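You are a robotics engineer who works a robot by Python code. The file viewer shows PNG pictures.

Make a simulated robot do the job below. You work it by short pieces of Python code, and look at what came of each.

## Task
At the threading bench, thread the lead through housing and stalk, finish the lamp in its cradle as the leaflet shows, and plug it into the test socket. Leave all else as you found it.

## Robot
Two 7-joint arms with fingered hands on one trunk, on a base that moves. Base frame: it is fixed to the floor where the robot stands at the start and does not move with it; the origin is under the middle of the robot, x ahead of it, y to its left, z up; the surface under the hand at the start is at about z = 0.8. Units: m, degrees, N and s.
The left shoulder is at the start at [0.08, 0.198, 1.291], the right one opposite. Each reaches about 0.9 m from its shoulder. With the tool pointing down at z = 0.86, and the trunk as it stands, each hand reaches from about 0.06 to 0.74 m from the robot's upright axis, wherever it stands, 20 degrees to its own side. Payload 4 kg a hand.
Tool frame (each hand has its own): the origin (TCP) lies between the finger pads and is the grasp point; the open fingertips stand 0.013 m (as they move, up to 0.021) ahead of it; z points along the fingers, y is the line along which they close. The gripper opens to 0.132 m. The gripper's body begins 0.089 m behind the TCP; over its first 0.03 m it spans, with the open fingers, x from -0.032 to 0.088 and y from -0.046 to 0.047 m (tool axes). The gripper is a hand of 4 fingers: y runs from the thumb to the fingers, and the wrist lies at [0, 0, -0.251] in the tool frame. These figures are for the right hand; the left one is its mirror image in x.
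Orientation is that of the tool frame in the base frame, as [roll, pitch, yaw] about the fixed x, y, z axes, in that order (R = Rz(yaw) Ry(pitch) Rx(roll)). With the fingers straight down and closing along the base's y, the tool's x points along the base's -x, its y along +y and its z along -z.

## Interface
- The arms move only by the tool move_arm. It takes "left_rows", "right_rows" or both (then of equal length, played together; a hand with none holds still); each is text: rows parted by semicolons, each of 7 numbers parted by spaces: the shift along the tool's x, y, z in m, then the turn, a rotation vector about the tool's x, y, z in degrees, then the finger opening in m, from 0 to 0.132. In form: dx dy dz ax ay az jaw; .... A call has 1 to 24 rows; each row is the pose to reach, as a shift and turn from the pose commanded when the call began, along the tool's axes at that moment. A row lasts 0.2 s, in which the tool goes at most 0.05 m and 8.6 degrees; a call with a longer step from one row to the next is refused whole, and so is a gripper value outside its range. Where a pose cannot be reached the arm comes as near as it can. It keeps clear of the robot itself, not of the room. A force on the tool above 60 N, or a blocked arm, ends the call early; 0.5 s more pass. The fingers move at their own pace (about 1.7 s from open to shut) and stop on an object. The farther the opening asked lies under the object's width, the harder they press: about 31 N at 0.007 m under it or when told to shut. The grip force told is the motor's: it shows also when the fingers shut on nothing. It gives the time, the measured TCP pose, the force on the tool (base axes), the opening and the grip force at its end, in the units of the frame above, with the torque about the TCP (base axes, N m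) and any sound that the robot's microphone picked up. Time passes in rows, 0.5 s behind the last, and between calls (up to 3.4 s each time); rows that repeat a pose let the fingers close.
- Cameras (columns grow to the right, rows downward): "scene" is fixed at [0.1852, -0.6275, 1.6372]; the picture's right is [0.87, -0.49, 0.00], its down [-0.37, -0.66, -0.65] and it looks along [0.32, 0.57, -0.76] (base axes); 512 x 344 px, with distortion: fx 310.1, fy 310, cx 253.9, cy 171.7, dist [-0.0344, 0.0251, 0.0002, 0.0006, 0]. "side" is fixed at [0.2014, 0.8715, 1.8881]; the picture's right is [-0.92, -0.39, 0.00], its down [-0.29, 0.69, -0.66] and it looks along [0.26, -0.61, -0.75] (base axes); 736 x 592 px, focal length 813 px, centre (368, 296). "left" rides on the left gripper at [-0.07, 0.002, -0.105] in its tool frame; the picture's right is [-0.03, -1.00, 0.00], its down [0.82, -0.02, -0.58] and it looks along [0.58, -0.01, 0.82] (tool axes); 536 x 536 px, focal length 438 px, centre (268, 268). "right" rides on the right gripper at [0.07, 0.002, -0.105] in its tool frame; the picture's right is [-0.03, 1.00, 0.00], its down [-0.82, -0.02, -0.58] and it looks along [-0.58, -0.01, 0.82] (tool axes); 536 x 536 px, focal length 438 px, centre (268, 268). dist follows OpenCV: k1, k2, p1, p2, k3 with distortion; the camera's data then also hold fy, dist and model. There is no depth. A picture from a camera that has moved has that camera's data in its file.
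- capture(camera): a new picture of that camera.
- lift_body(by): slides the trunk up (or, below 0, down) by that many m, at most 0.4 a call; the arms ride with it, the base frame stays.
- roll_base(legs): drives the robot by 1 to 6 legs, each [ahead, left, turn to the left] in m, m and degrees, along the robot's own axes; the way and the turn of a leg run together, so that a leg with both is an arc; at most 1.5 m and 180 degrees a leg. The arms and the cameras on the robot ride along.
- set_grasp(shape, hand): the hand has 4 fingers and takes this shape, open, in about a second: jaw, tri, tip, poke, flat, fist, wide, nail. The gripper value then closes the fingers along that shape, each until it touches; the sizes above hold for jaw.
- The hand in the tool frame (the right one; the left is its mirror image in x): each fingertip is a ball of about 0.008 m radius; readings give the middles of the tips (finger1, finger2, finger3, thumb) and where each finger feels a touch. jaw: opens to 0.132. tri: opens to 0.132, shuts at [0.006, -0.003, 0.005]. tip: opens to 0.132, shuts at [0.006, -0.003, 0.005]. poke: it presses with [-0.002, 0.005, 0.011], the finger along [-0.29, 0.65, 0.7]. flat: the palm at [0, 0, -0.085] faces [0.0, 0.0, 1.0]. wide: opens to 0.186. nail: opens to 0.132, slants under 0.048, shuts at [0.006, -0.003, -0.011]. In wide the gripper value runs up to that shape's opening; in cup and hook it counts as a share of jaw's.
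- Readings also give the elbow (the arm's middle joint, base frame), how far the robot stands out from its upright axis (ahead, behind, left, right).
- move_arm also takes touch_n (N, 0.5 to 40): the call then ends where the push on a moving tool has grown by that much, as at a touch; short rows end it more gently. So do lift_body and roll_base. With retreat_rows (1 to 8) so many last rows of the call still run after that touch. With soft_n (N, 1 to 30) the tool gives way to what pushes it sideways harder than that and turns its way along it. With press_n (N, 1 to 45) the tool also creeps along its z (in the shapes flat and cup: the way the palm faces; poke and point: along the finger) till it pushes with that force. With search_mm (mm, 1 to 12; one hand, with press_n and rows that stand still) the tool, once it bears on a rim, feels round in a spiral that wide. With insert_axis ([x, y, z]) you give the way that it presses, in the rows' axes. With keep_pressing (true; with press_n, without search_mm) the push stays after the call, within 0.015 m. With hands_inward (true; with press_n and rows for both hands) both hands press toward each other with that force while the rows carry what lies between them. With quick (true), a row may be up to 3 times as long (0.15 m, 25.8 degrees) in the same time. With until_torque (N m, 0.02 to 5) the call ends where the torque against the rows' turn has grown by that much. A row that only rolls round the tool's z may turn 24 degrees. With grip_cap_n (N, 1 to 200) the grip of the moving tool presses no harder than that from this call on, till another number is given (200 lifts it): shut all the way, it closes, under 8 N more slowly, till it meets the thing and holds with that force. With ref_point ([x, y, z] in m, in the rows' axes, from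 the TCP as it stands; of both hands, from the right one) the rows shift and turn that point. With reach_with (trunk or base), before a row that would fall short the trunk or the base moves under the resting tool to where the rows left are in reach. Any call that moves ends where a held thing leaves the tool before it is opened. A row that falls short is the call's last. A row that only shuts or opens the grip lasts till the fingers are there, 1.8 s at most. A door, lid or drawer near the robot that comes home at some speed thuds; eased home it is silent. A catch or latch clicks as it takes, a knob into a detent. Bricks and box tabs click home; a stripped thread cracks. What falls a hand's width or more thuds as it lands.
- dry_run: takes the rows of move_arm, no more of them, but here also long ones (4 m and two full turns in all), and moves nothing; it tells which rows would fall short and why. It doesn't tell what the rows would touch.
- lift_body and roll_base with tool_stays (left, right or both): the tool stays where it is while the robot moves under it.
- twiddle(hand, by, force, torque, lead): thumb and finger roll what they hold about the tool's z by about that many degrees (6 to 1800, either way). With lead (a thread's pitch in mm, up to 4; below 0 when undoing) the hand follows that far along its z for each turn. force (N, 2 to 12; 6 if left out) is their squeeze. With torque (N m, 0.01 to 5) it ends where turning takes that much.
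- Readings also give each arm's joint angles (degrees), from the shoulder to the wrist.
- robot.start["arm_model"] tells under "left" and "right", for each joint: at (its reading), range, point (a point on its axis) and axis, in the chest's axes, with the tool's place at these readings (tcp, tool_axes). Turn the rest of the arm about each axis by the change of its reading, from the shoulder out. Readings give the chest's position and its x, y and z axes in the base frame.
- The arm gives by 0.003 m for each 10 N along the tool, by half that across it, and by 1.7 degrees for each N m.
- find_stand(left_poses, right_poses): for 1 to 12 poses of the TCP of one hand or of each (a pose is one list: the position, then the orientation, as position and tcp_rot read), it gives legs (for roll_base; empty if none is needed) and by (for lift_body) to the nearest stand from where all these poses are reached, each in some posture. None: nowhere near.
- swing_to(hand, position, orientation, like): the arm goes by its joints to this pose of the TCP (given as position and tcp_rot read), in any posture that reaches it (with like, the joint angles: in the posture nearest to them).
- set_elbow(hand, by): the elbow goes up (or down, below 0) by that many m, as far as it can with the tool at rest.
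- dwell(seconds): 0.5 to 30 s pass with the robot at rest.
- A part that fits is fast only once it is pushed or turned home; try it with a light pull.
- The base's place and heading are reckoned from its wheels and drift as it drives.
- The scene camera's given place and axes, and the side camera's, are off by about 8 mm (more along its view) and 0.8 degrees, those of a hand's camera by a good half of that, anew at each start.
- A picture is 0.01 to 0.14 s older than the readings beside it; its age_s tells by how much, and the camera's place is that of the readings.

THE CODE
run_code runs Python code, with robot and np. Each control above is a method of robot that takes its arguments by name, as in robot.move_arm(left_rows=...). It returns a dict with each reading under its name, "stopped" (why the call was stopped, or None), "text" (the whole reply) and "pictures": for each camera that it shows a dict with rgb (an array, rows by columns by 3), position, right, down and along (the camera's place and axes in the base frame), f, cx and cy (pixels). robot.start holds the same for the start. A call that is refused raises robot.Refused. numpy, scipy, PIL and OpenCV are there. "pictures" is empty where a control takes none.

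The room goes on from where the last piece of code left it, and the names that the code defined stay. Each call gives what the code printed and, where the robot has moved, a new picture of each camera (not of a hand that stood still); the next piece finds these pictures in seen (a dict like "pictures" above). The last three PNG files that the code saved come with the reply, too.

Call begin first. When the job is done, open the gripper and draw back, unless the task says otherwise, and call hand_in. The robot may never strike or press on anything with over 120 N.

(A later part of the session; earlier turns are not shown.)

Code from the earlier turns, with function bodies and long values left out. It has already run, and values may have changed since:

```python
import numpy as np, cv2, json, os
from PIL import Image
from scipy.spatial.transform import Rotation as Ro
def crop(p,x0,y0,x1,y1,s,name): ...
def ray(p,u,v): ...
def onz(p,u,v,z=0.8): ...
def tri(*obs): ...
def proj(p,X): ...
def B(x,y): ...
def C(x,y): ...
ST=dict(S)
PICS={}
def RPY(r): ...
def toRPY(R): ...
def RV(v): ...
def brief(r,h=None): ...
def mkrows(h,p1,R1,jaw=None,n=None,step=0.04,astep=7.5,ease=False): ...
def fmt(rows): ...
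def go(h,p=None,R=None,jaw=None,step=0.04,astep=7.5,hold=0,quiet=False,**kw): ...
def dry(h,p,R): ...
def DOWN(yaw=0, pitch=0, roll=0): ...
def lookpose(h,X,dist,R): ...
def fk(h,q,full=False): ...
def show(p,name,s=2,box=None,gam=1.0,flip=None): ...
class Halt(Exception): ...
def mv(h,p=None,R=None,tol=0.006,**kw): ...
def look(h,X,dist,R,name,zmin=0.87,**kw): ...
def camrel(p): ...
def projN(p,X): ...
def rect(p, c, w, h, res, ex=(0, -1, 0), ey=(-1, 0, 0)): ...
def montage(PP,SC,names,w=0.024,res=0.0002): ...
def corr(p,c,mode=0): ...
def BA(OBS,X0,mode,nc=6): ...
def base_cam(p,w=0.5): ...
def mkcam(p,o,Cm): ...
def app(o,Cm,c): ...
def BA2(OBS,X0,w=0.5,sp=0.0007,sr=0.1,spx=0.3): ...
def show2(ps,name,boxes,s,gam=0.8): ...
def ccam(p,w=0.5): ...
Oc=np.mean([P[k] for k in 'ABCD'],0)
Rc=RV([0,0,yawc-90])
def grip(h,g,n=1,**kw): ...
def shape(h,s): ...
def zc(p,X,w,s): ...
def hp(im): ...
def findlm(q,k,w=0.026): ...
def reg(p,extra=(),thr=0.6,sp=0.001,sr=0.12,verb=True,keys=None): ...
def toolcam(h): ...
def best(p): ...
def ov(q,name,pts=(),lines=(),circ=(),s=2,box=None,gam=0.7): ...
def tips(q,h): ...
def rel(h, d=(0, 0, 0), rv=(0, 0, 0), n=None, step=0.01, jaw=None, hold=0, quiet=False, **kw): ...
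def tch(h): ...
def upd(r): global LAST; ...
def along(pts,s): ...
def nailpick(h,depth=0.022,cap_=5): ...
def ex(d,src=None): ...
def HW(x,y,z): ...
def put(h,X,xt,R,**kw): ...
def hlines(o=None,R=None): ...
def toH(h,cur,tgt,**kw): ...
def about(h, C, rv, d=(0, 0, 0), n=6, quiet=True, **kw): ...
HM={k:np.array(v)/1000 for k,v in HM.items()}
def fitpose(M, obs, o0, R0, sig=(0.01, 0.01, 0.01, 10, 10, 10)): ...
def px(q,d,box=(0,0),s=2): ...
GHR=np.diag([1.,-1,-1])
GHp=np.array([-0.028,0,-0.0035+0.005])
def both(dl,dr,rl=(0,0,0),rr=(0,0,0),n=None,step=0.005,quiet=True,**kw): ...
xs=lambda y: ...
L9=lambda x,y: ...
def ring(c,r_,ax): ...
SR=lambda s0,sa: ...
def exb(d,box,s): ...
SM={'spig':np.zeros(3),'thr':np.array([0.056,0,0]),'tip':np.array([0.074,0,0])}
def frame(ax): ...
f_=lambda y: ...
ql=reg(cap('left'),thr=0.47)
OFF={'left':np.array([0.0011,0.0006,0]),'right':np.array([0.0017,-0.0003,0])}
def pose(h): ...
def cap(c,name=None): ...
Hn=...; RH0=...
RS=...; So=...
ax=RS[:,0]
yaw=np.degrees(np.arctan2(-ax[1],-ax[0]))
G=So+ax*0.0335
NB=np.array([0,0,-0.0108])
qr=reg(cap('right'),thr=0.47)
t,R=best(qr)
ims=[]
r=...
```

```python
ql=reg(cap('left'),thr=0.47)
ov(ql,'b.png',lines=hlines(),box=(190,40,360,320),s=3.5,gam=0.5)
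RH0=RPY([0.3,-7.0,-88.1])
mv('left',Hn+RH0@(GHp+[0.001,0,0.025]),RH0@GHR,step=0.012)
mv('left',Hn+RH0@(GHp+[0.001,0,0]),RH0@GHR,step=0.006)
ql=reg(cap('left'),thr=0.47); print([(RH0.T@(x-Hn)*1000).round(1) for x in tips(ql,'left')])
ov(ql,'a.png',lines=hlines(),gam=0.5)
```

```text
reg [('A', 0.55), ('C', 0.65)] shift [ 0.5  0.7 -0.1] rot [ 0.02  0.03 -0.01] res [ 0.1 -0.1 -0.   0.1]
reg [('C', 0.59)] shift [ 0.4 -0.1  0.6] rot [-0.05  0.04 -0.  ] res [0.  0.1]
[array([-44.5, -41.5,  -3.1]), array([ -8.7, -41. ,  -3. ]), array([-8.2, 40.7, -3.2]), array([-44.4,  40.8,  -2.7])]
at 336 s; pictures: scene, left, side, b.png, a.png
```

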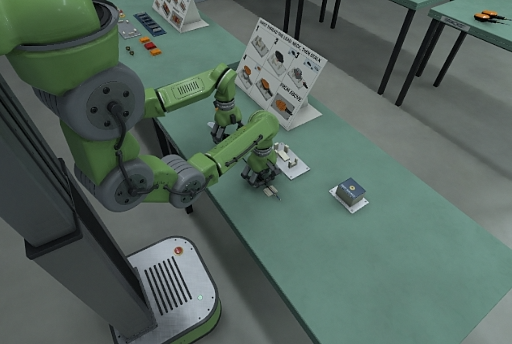

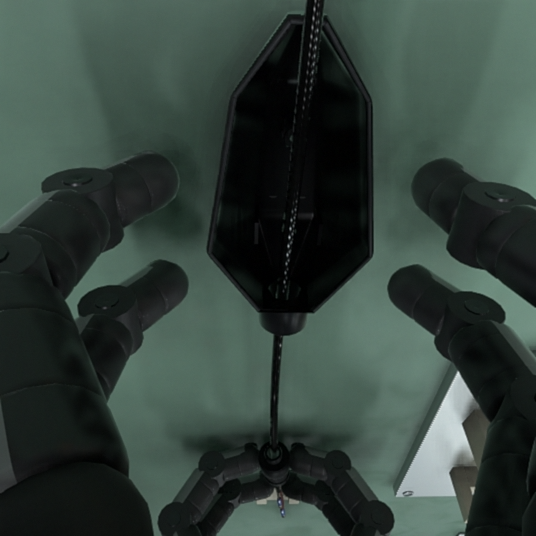

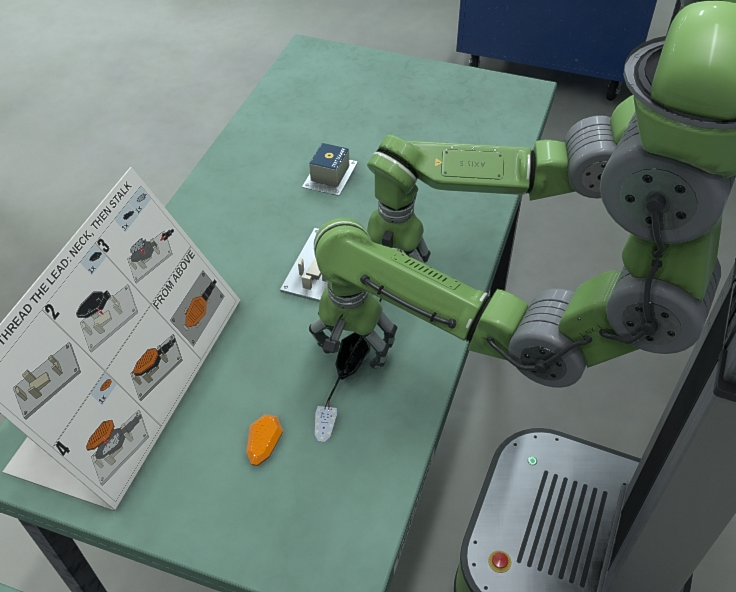

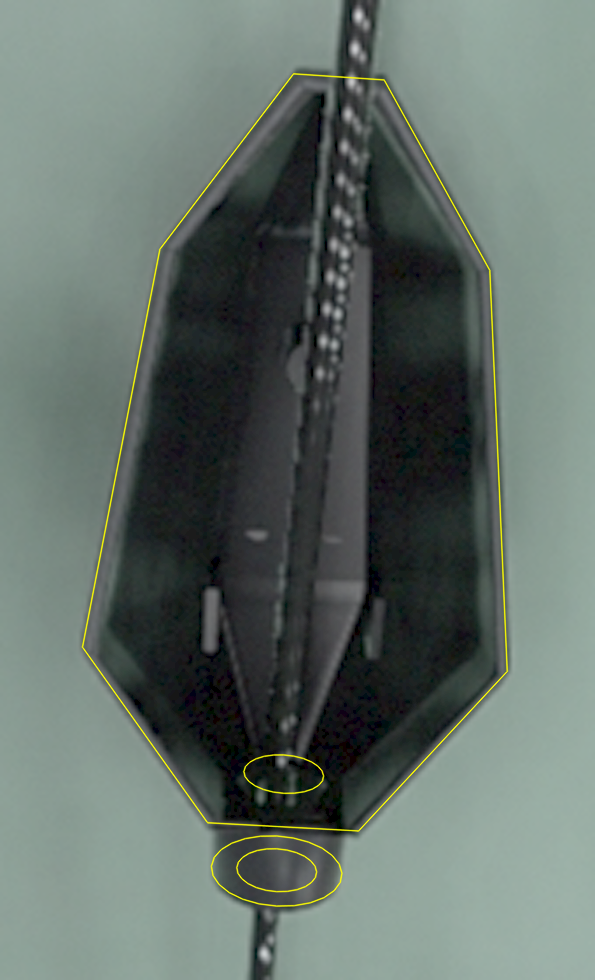

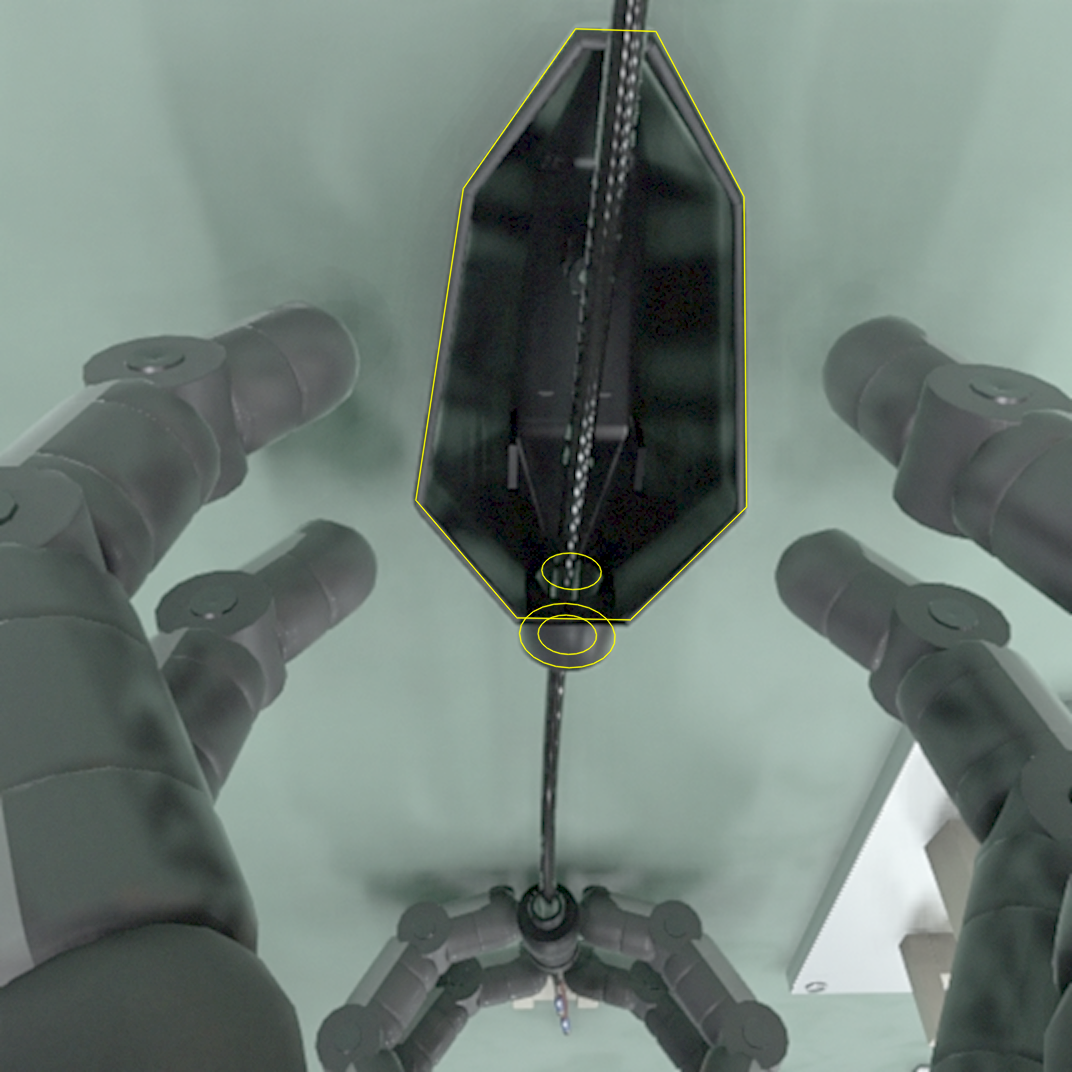

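```python
toH('left',[0,0,0],[-1,0,-1.5],quiet=True)
r=grip('left',0.052,grip_cap_n=6)
r=grip('left',0.0,n=3,grip_cap_n=6); tch('left')
t,R=pose('right'); C=t+R@np.array([0,0,-0.009])
about('right',C,R[:,1]*5.0,d=[0,0,0.007],rv=None) if False else None
about('right',C,R[:,1]*5.0+np.array([0,0,-3.0]),d=[-0.002,0,0.007],n=5)
print(toRPY(pose('right')[1]),pose('right')[1][:,0])
ims=[ov(ccam(cap('right')),None,box=(180,0,350,536),s=2,gam=0.5)]
for i in range(2):
    rel('right',[-0.001,0.025,0.001],step=0.002,quiet=True)
    ims.append(ov(ccam(cap('right')),None,box=(180,0,350,536),s=2,gam=0.5))
Image.fromarray(np.hstack(ims)).save('a.png'); brief({}); tch('right')
ql=reg(cap('left'),thr=0.47); show(ql,'b.png',gam=0.5)
```

```text
tips [[-0.0179, 0.0286, 0.0049], [0.0173, 0.0251, 0.0059], [0.0174, -0.023, 0.0052], [-0.0187, -0.0272, 0.0053]] touch [[-0.0172, 0.0227, 0.0049], [0.0148, 0.0205, 0.0048], [0.015, -0.0182, 0.0051], [-0.0172, -0.0208, 0.0049]]
[-179.7   -5.3  -89.6] [ 0.007  -0.9957  0.0924]
left p [0.5517, 0.1326, 0.8289] r [-179.5, -7.2, -88.0] F [0.3, 0.1, -0.1] T [-0.01, 0.0, -0.03] gap 0.0367 gf 3.9 j [-5.6, -11.7, 35.0, 74.9, 146.6, 119.2, -32.4]
right p [0.5568, -0.0172, 0.8111] r [-179.7, -5.3, -89.6] F [0.0, -0.2, -1.0] T [0.01, -0.04, 0.0] gap 0.0091 gf 3.3 j [-27.9, -1.6, 36.5, 56.6, 137.3, 114.5, -10.2]
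  t None stopped None 
  tips [[0.018, 0.008, -0.0113], [-0.0185, 0.0163, -0.0106], [-0.0184, -0.015, -0.0093], [0.0184, -0.0118, -0.0105]] touch [[0.0178, 0.0022, -0.0076], [-0.0197, 0.0096, -0.0109], [-0.0178, -0.0086, -0.0118], [0.0178, -0.0061, -0.0069]]
no landmarks
at 347 s; pictures: scene, right, left, side, a.png, b.png
```

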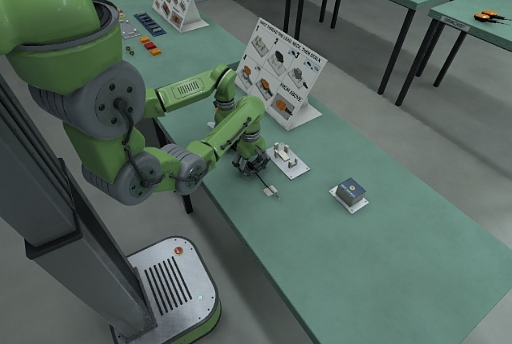

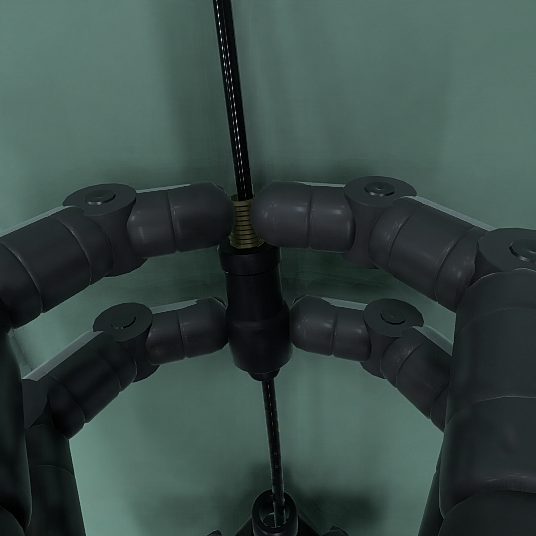

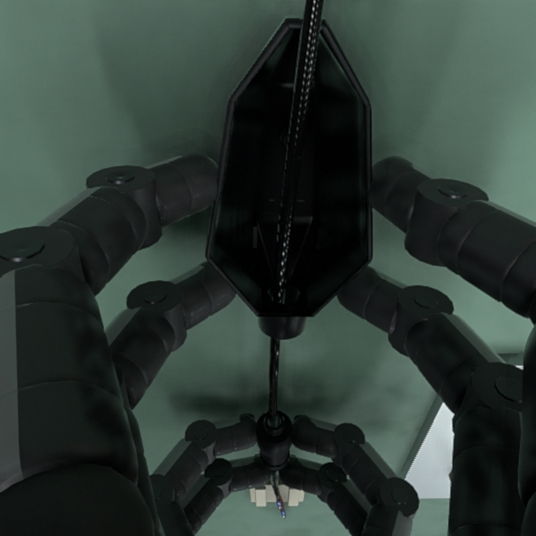

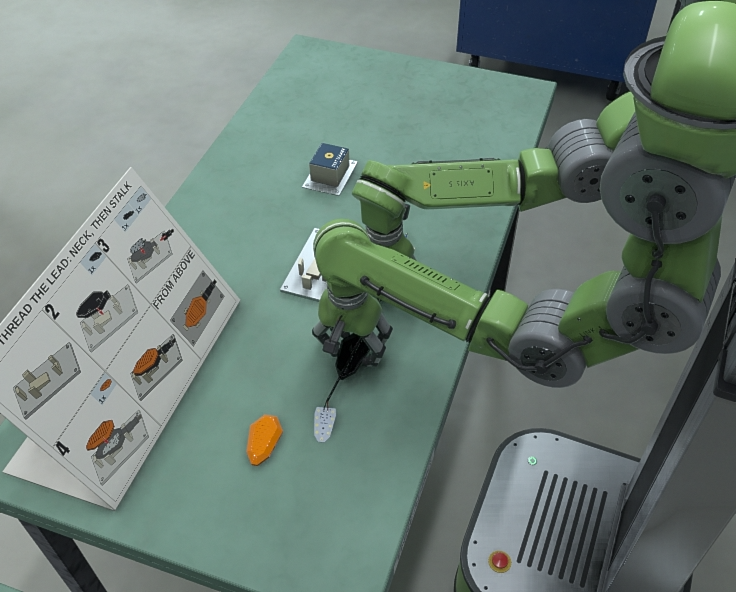

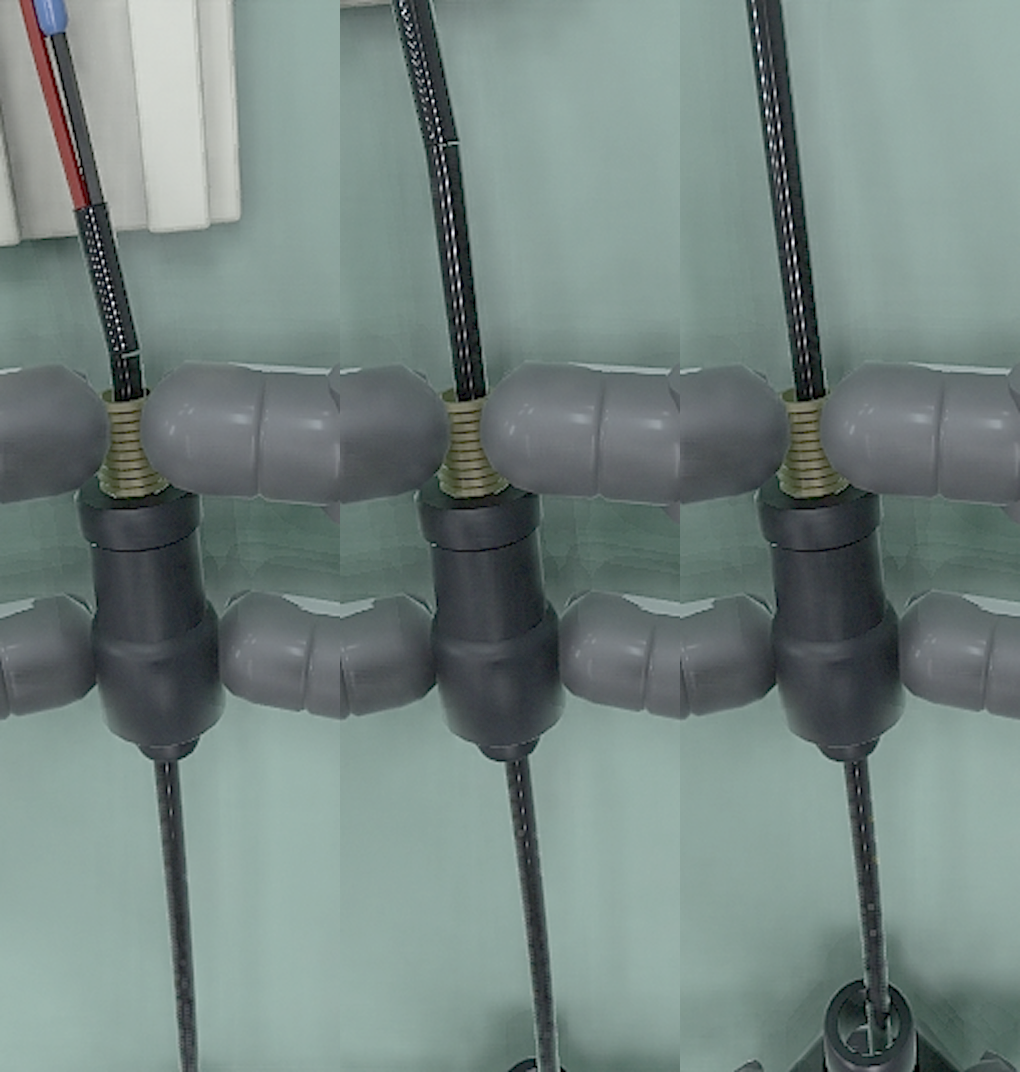

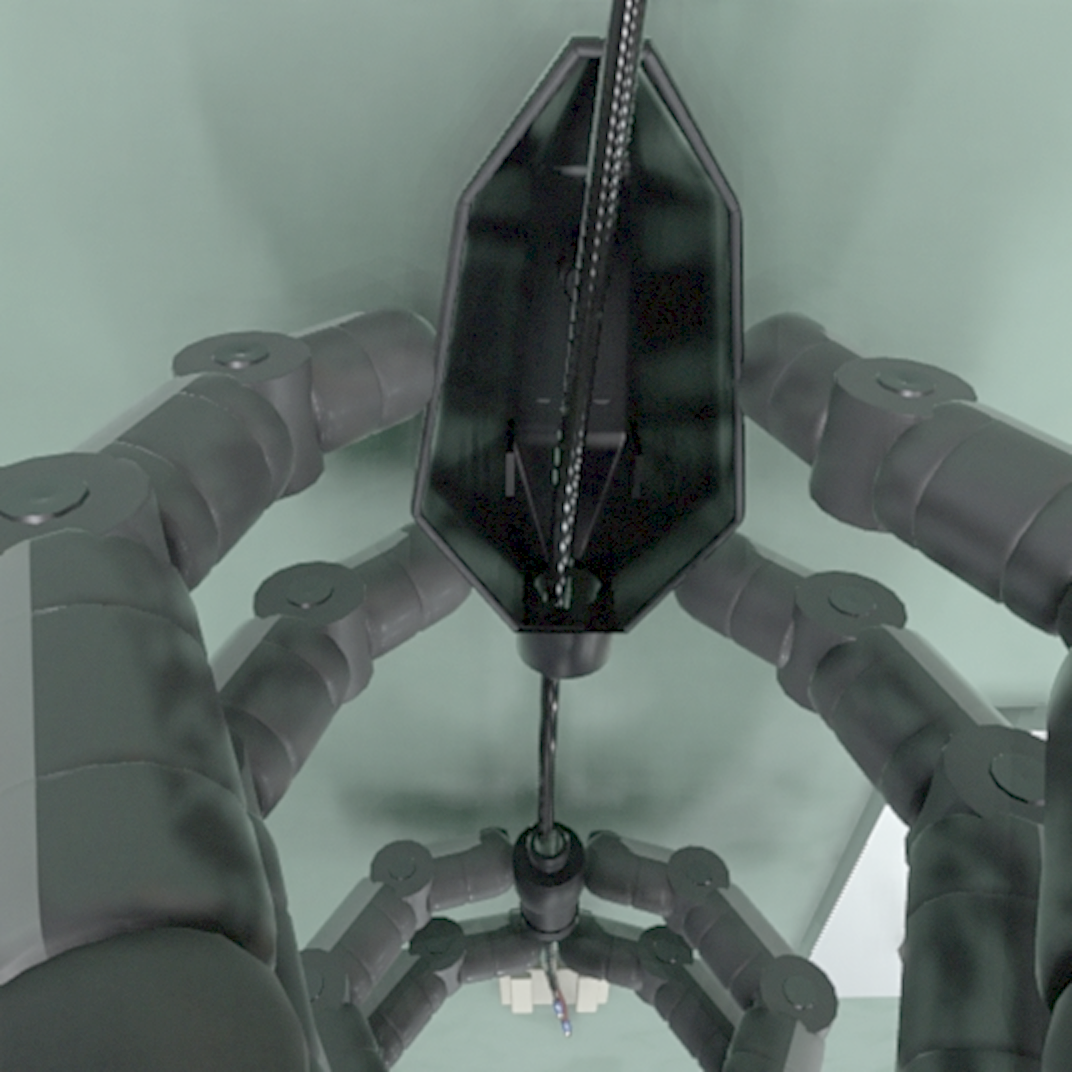

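```python
tcl=toolcam('left')
Ho_t,HR_t=fitpose(HM,px(tcl,{'Hw-':(411,512),'Hw+':(745,520),'Hn-':(515,631),'Hn+':(626,631),'Hm-':(456,203),'Hm+':(743,209),'Ht-':(570,38),'Ht+':(651,40)}),np.array([0.028,0,0.0005]),GHR,sig=(.003,.003,.002,1,1,3))
def CW(x,y,z): return Oc+Rc@np.array([x,y,z])/1000
tl,Rl=pose('left'); Rl_t=Rc@HR_t.T; rv=Ro.from_matrix(Rl_t@Rl.T).as_rotvec(degrees=True); print(rv)
both([0,0,0.024],[0,0,0.022],rl=rv/2,step=0.003)
show(cap('side'),'a.png',box=(270,200,450,470),s=3)
both([0,0,0.026],[0,0,0.025],rl=rv/2,step=0.003)
show(cap('side'),'b.png',box=(270,200,450,470),s=3); brief({}); tch('left'); tch('right')
```

```text
fit [ 0.0273  0.0003 -0.0004] [179.94  -0.97  -0.08] res [-0.3  0.6  0.3 -0.2 -0.8 -0.6  1.1  0.3 -0.1 -1.  -0.2 -0.2 -0.3  0.4  0.5  0.6]
[6.2003 0.7434 1.6928]
left p [0.5519, 0.1333, 0.8778] r [-179.8, -1.1, -86.4] F [-0.7, 0.5, 0.0] T [0.01, 0.0, 0.0] gap 0.0367 gf 4.3 j [-9.6, -13.9, 43.7, 75.7, 132.3, 132.5, -35.5]
right p [0.5577, -0.0178, 0.8568] r [-179.5, -5.2, -89.5] F [-0.1, 0.5, -0.2] T [-0.02, 0.01, -0.01] gap 0.0091 gf 3.1 j [-27.9, -5.1, 44.1, 59.1, 131.5, 124.6, -16.5]
  t None stopped None 
  tips [[-0.0174, 0.0277, 0.0049], [0.018, 0.0249, 0.0054], [0.0174, -0.023, 0.0052], [-0.0185, -0.0264, 0.0046]] touch [[-0.0169, 0.0232, 0.006], [0.0156, 0.0198, 0.0048], [0.0156, -0.0179, 0.0045], [-0.0183, -0.0205, 0.0049]]
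  tips [[0.018, 0.008, -0.0113], [-0.0185, 0.0163, -0.0106], [-0.0184, -0.015, -0.0093], [0.0184, -0.0118, -0.0105]] touch [[0.018, 0.0021, -0.0065], [-0.0194, 0.0094, -0.011], [-0.0185, -0.0096, -0.0117], [0.0195, -0.006, -0.0071]]
at 351 s; pictures: scene, right, left, side, a.png, b.png
```

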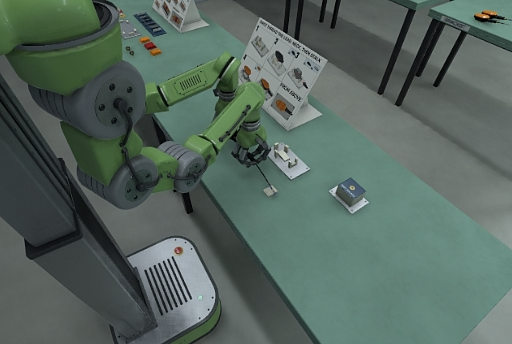

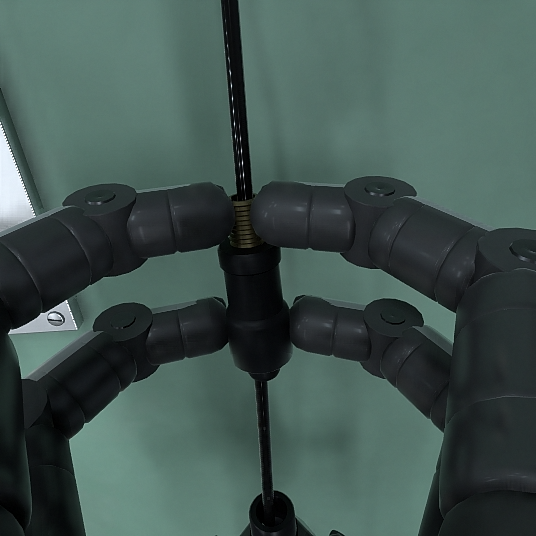

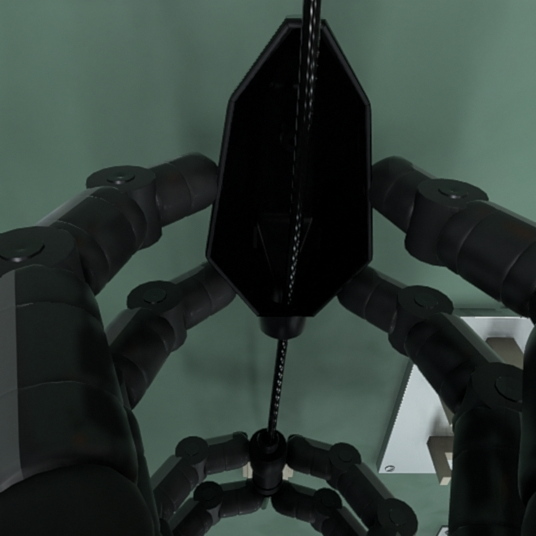

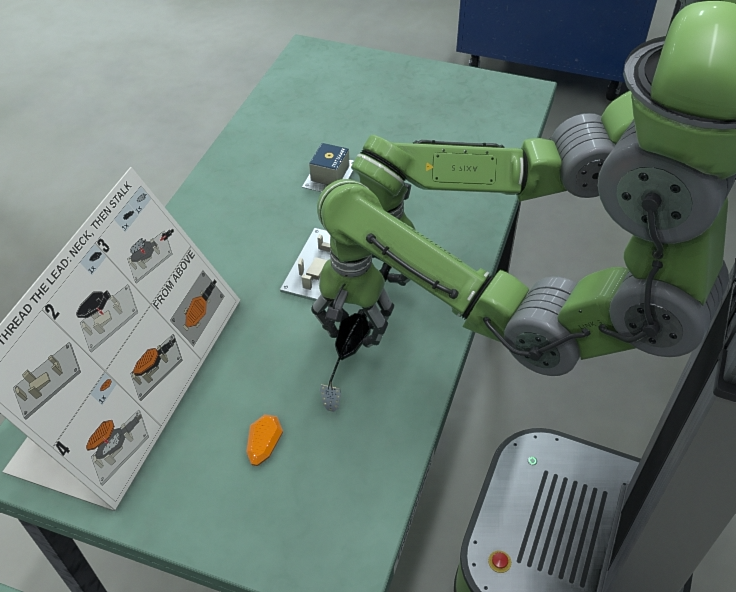

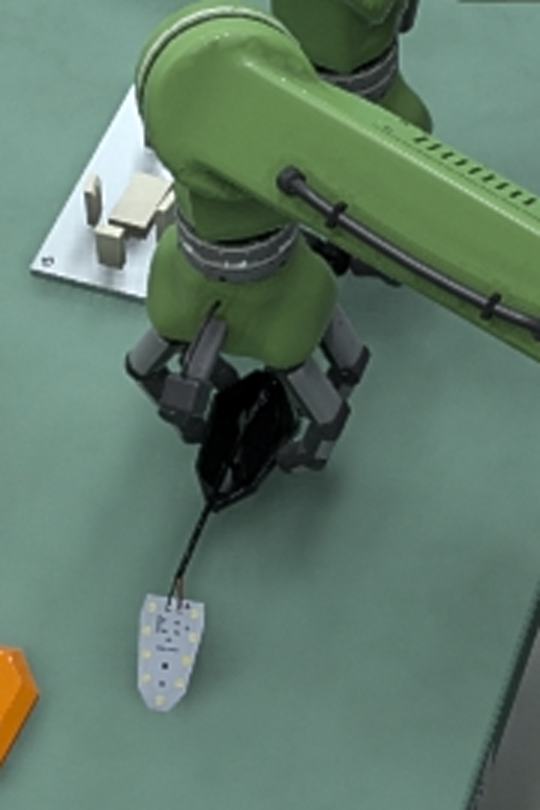

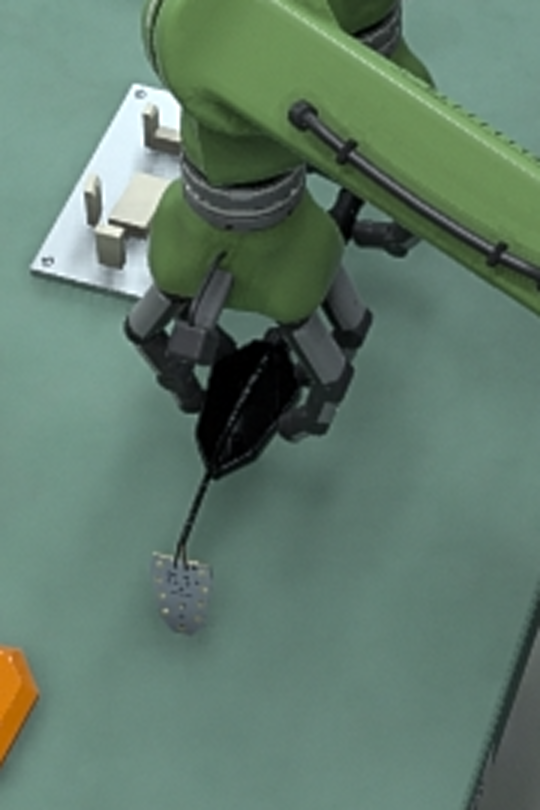

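```python
tl,Rl=pose('left'); Ho=tl+Rl@Ho_t; tgt=CW(29.2,0,78); d=tgt-Ho; print(d)
dr=d+np.array([0.001,0,0])
both(d/2,dr/2,step=0.006)
show(cap('side'),'a.png',box=(250,170,430,440),s=3)
both(d/2,dr/2,step=0.006); brief({}); tch('left'); tch('right')
ql=reg(cap('left'),thr=0.47); qr=reg(cap('right'),thr=0.47)
def clines():
    def box(x0,x1,y0,y1,z): return [CW(x0,y0,z),CW(x1,y0,z),CW(x1,y1,z),CW(x0,y1,z),CW(x0,y0,z)]
    return [box(30.8,40.4,-17.1,-9.9,39.3),box(30.8,40.4,9.9,17.1,39.3),box(-67,-59,-8,8,37.5),[CW(-82,-45,8.5),CW(82,-45,8.5),CW(82,45,8.5),CW(-82,45,8.5),CW(-82,-45,8.5)]]
ov(ql,'b.png',lines=clines(),gam=0.55); ov(qr,'c.png',lines=clines(),gam=0.55)
```

```text
[ 0.1416 -0.1675 -0.0007]
left p [0.6941, -0.0357, 0.8773] r [-179.8, -1.0, -86.5] F [0.6, -0.1, 0.0] T [-0.02, -0.01, -0.01] gap 0.0373 gf 3.8 j [-24.3, 37.5, 14.2, 38.4, 146.0, 108.4, -7.2]
right p [0.7001, -0.1859, 0.8564] r [-179.7, -5.1, -89.7] F [0.0, 0.1, 0.1] T [0.01, 0.03, 0.01] gap 0.0091 gf 2.9 j [-3.6, 20.7, 30.2, 39.9, 139.1, 110.4, -32.2]
  t None stopped None 
  tips [[-0.0181, 0.0286, 0.0049], [0.018, 0.0242, 0.0051], [0.0174, -0.023, 0.0052], [-0.0185, -0.0264, 0.0046]] touch [[-0.0167, 0.0232, 0.0044], [0.0151, 0.0184, 0.0053], [0.015, -0.0187, 0.0047], [-0.0178, -0.0217, 0.0047]]
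  tips [[0.018, 0.008, -0.0113], [-0.0185, 0.0163, -0.0106], [-0.0184, -0.015, -0.0093], [0.0184, -0.0118, -0.0105]] touch [[0.0183, 0.0023, -0.0073], [-0.0192, 0.0105, -0.011], [-0.0183, -0.0089, -0.0111], [0.0181, -0.0055, -0.0076]]
no landmarks
no landmarks
at 360 s; pictures: scene, right, left, side, a.png, b.png, c.png
```

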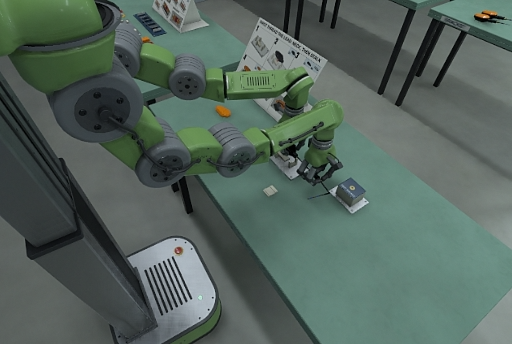

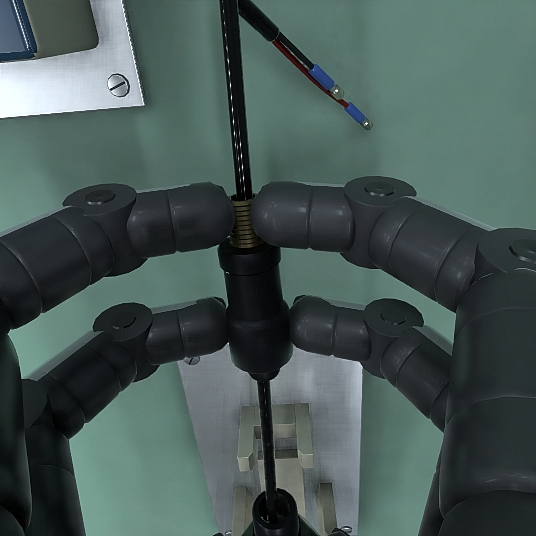

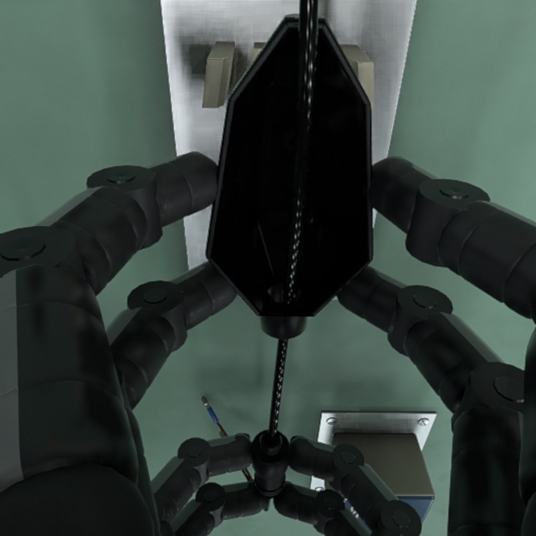

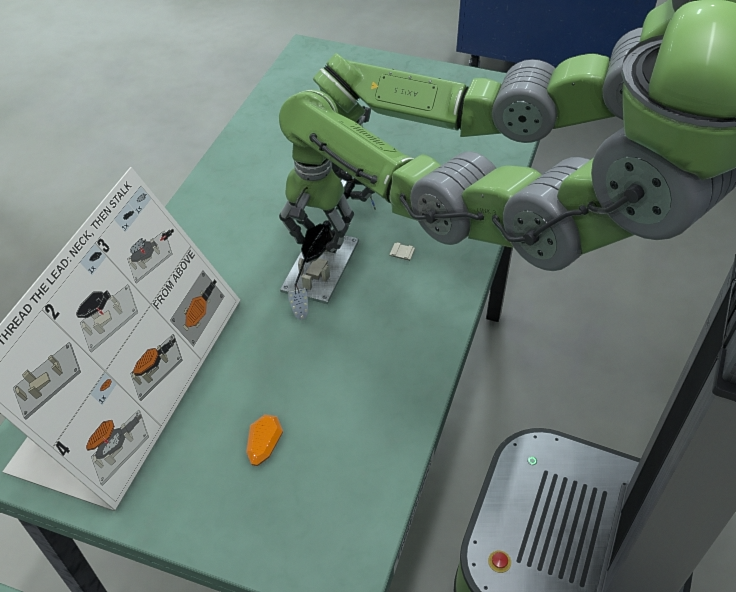

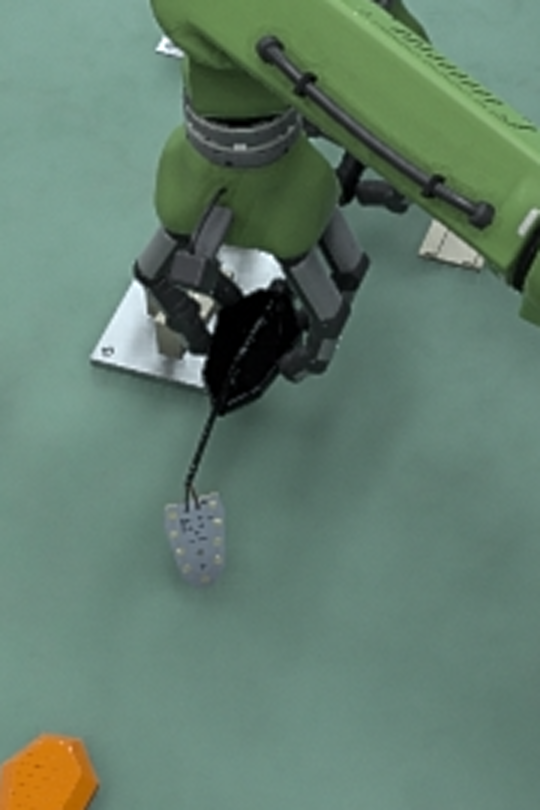

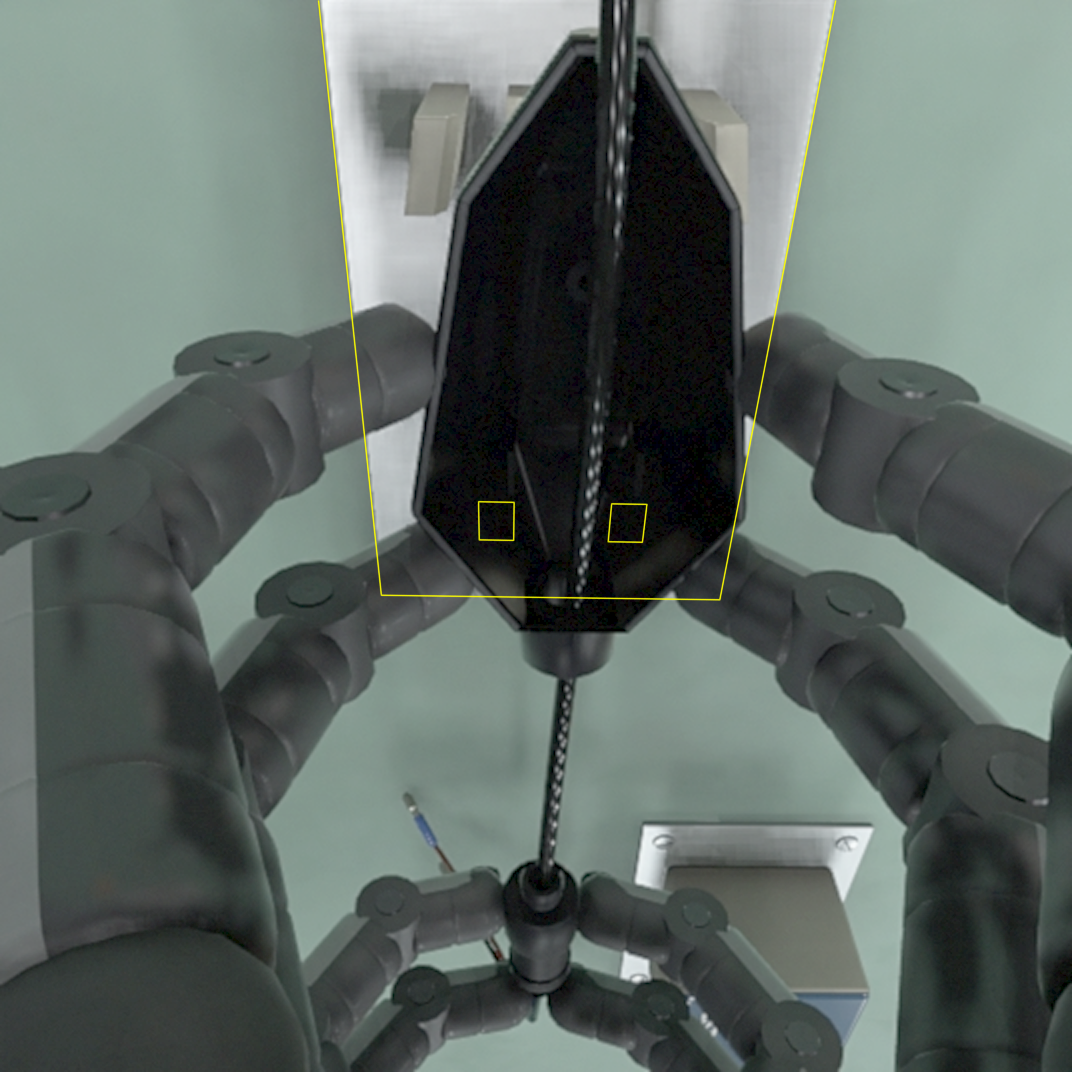

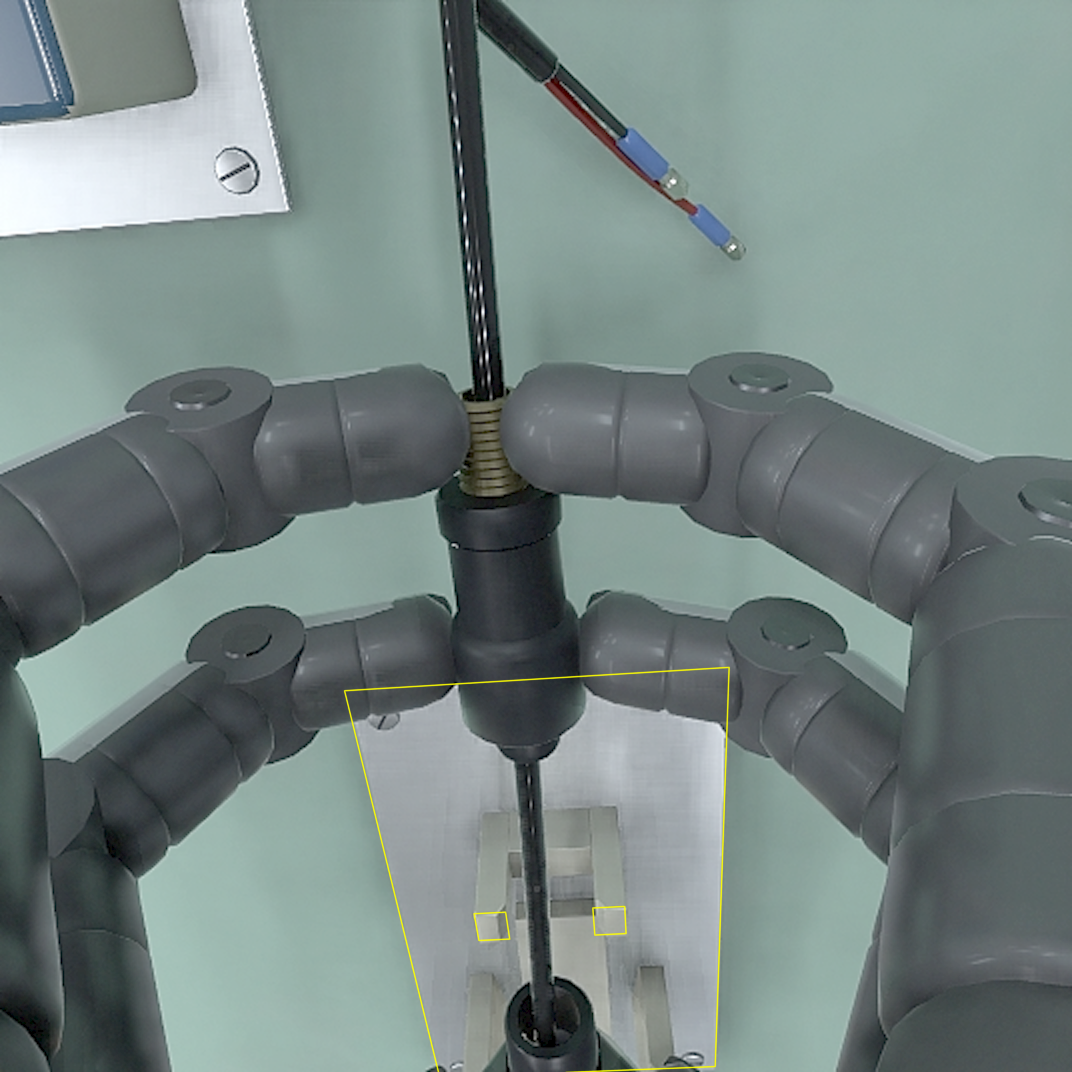

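```python
ql=reg(cap('left'),ex({'S1':(405,214),'S2':(415,117)}),thr=0.47)
t,R=best(ql); Hn=t+R@Ho_t; RH0=R@HR_t; e=Rc.T@(Hn-Oc)*1000; print(e,toRPY(Rc.T@RH0))
d=Rc@(np.array([29.2,0,54])-e)/1000
both(d,d+[0,0.002,0],step=0.003)
ql=reg(cap('left'),thr=0.47); qr=reg(cap('right'),thr=0.47)
t,R=best(ql); Hn=t+R@Ho_t; RH0=R@HR_t; e=Rc.T@(Hn-Oc)*1000; print(e,toRPY(Rc.T@RH0))
ov(ql,'a.png',lines=clines(),gam=0.55); ov(qr,'b.png',lines=clines(),gam=0.55); show(cap('side'),'c.png',box=(260,200,400,350),s=6)
```

```text
reg [] shift [ 0.5 -0.3 -0.2] rot [-0.01  0.02  0.01] res [ 0.  -0.1  0.   0.1]
[30.6994  0.5989 77.6958] [ 0.1678 -0.0533 -0.1818]
reg [('D', 0.56)] shift [ 0.3  0.5 -0.3] rot [ 0.03  0.02 -0.01] res [ 0. -0.]
no landmarks
[28.4393 -1.5234 53.8509] [ 0.1322 -0.0675 -0.1861]
at 363 s; pictures: scene, right, left, side, a.png, b.png, c.png
```

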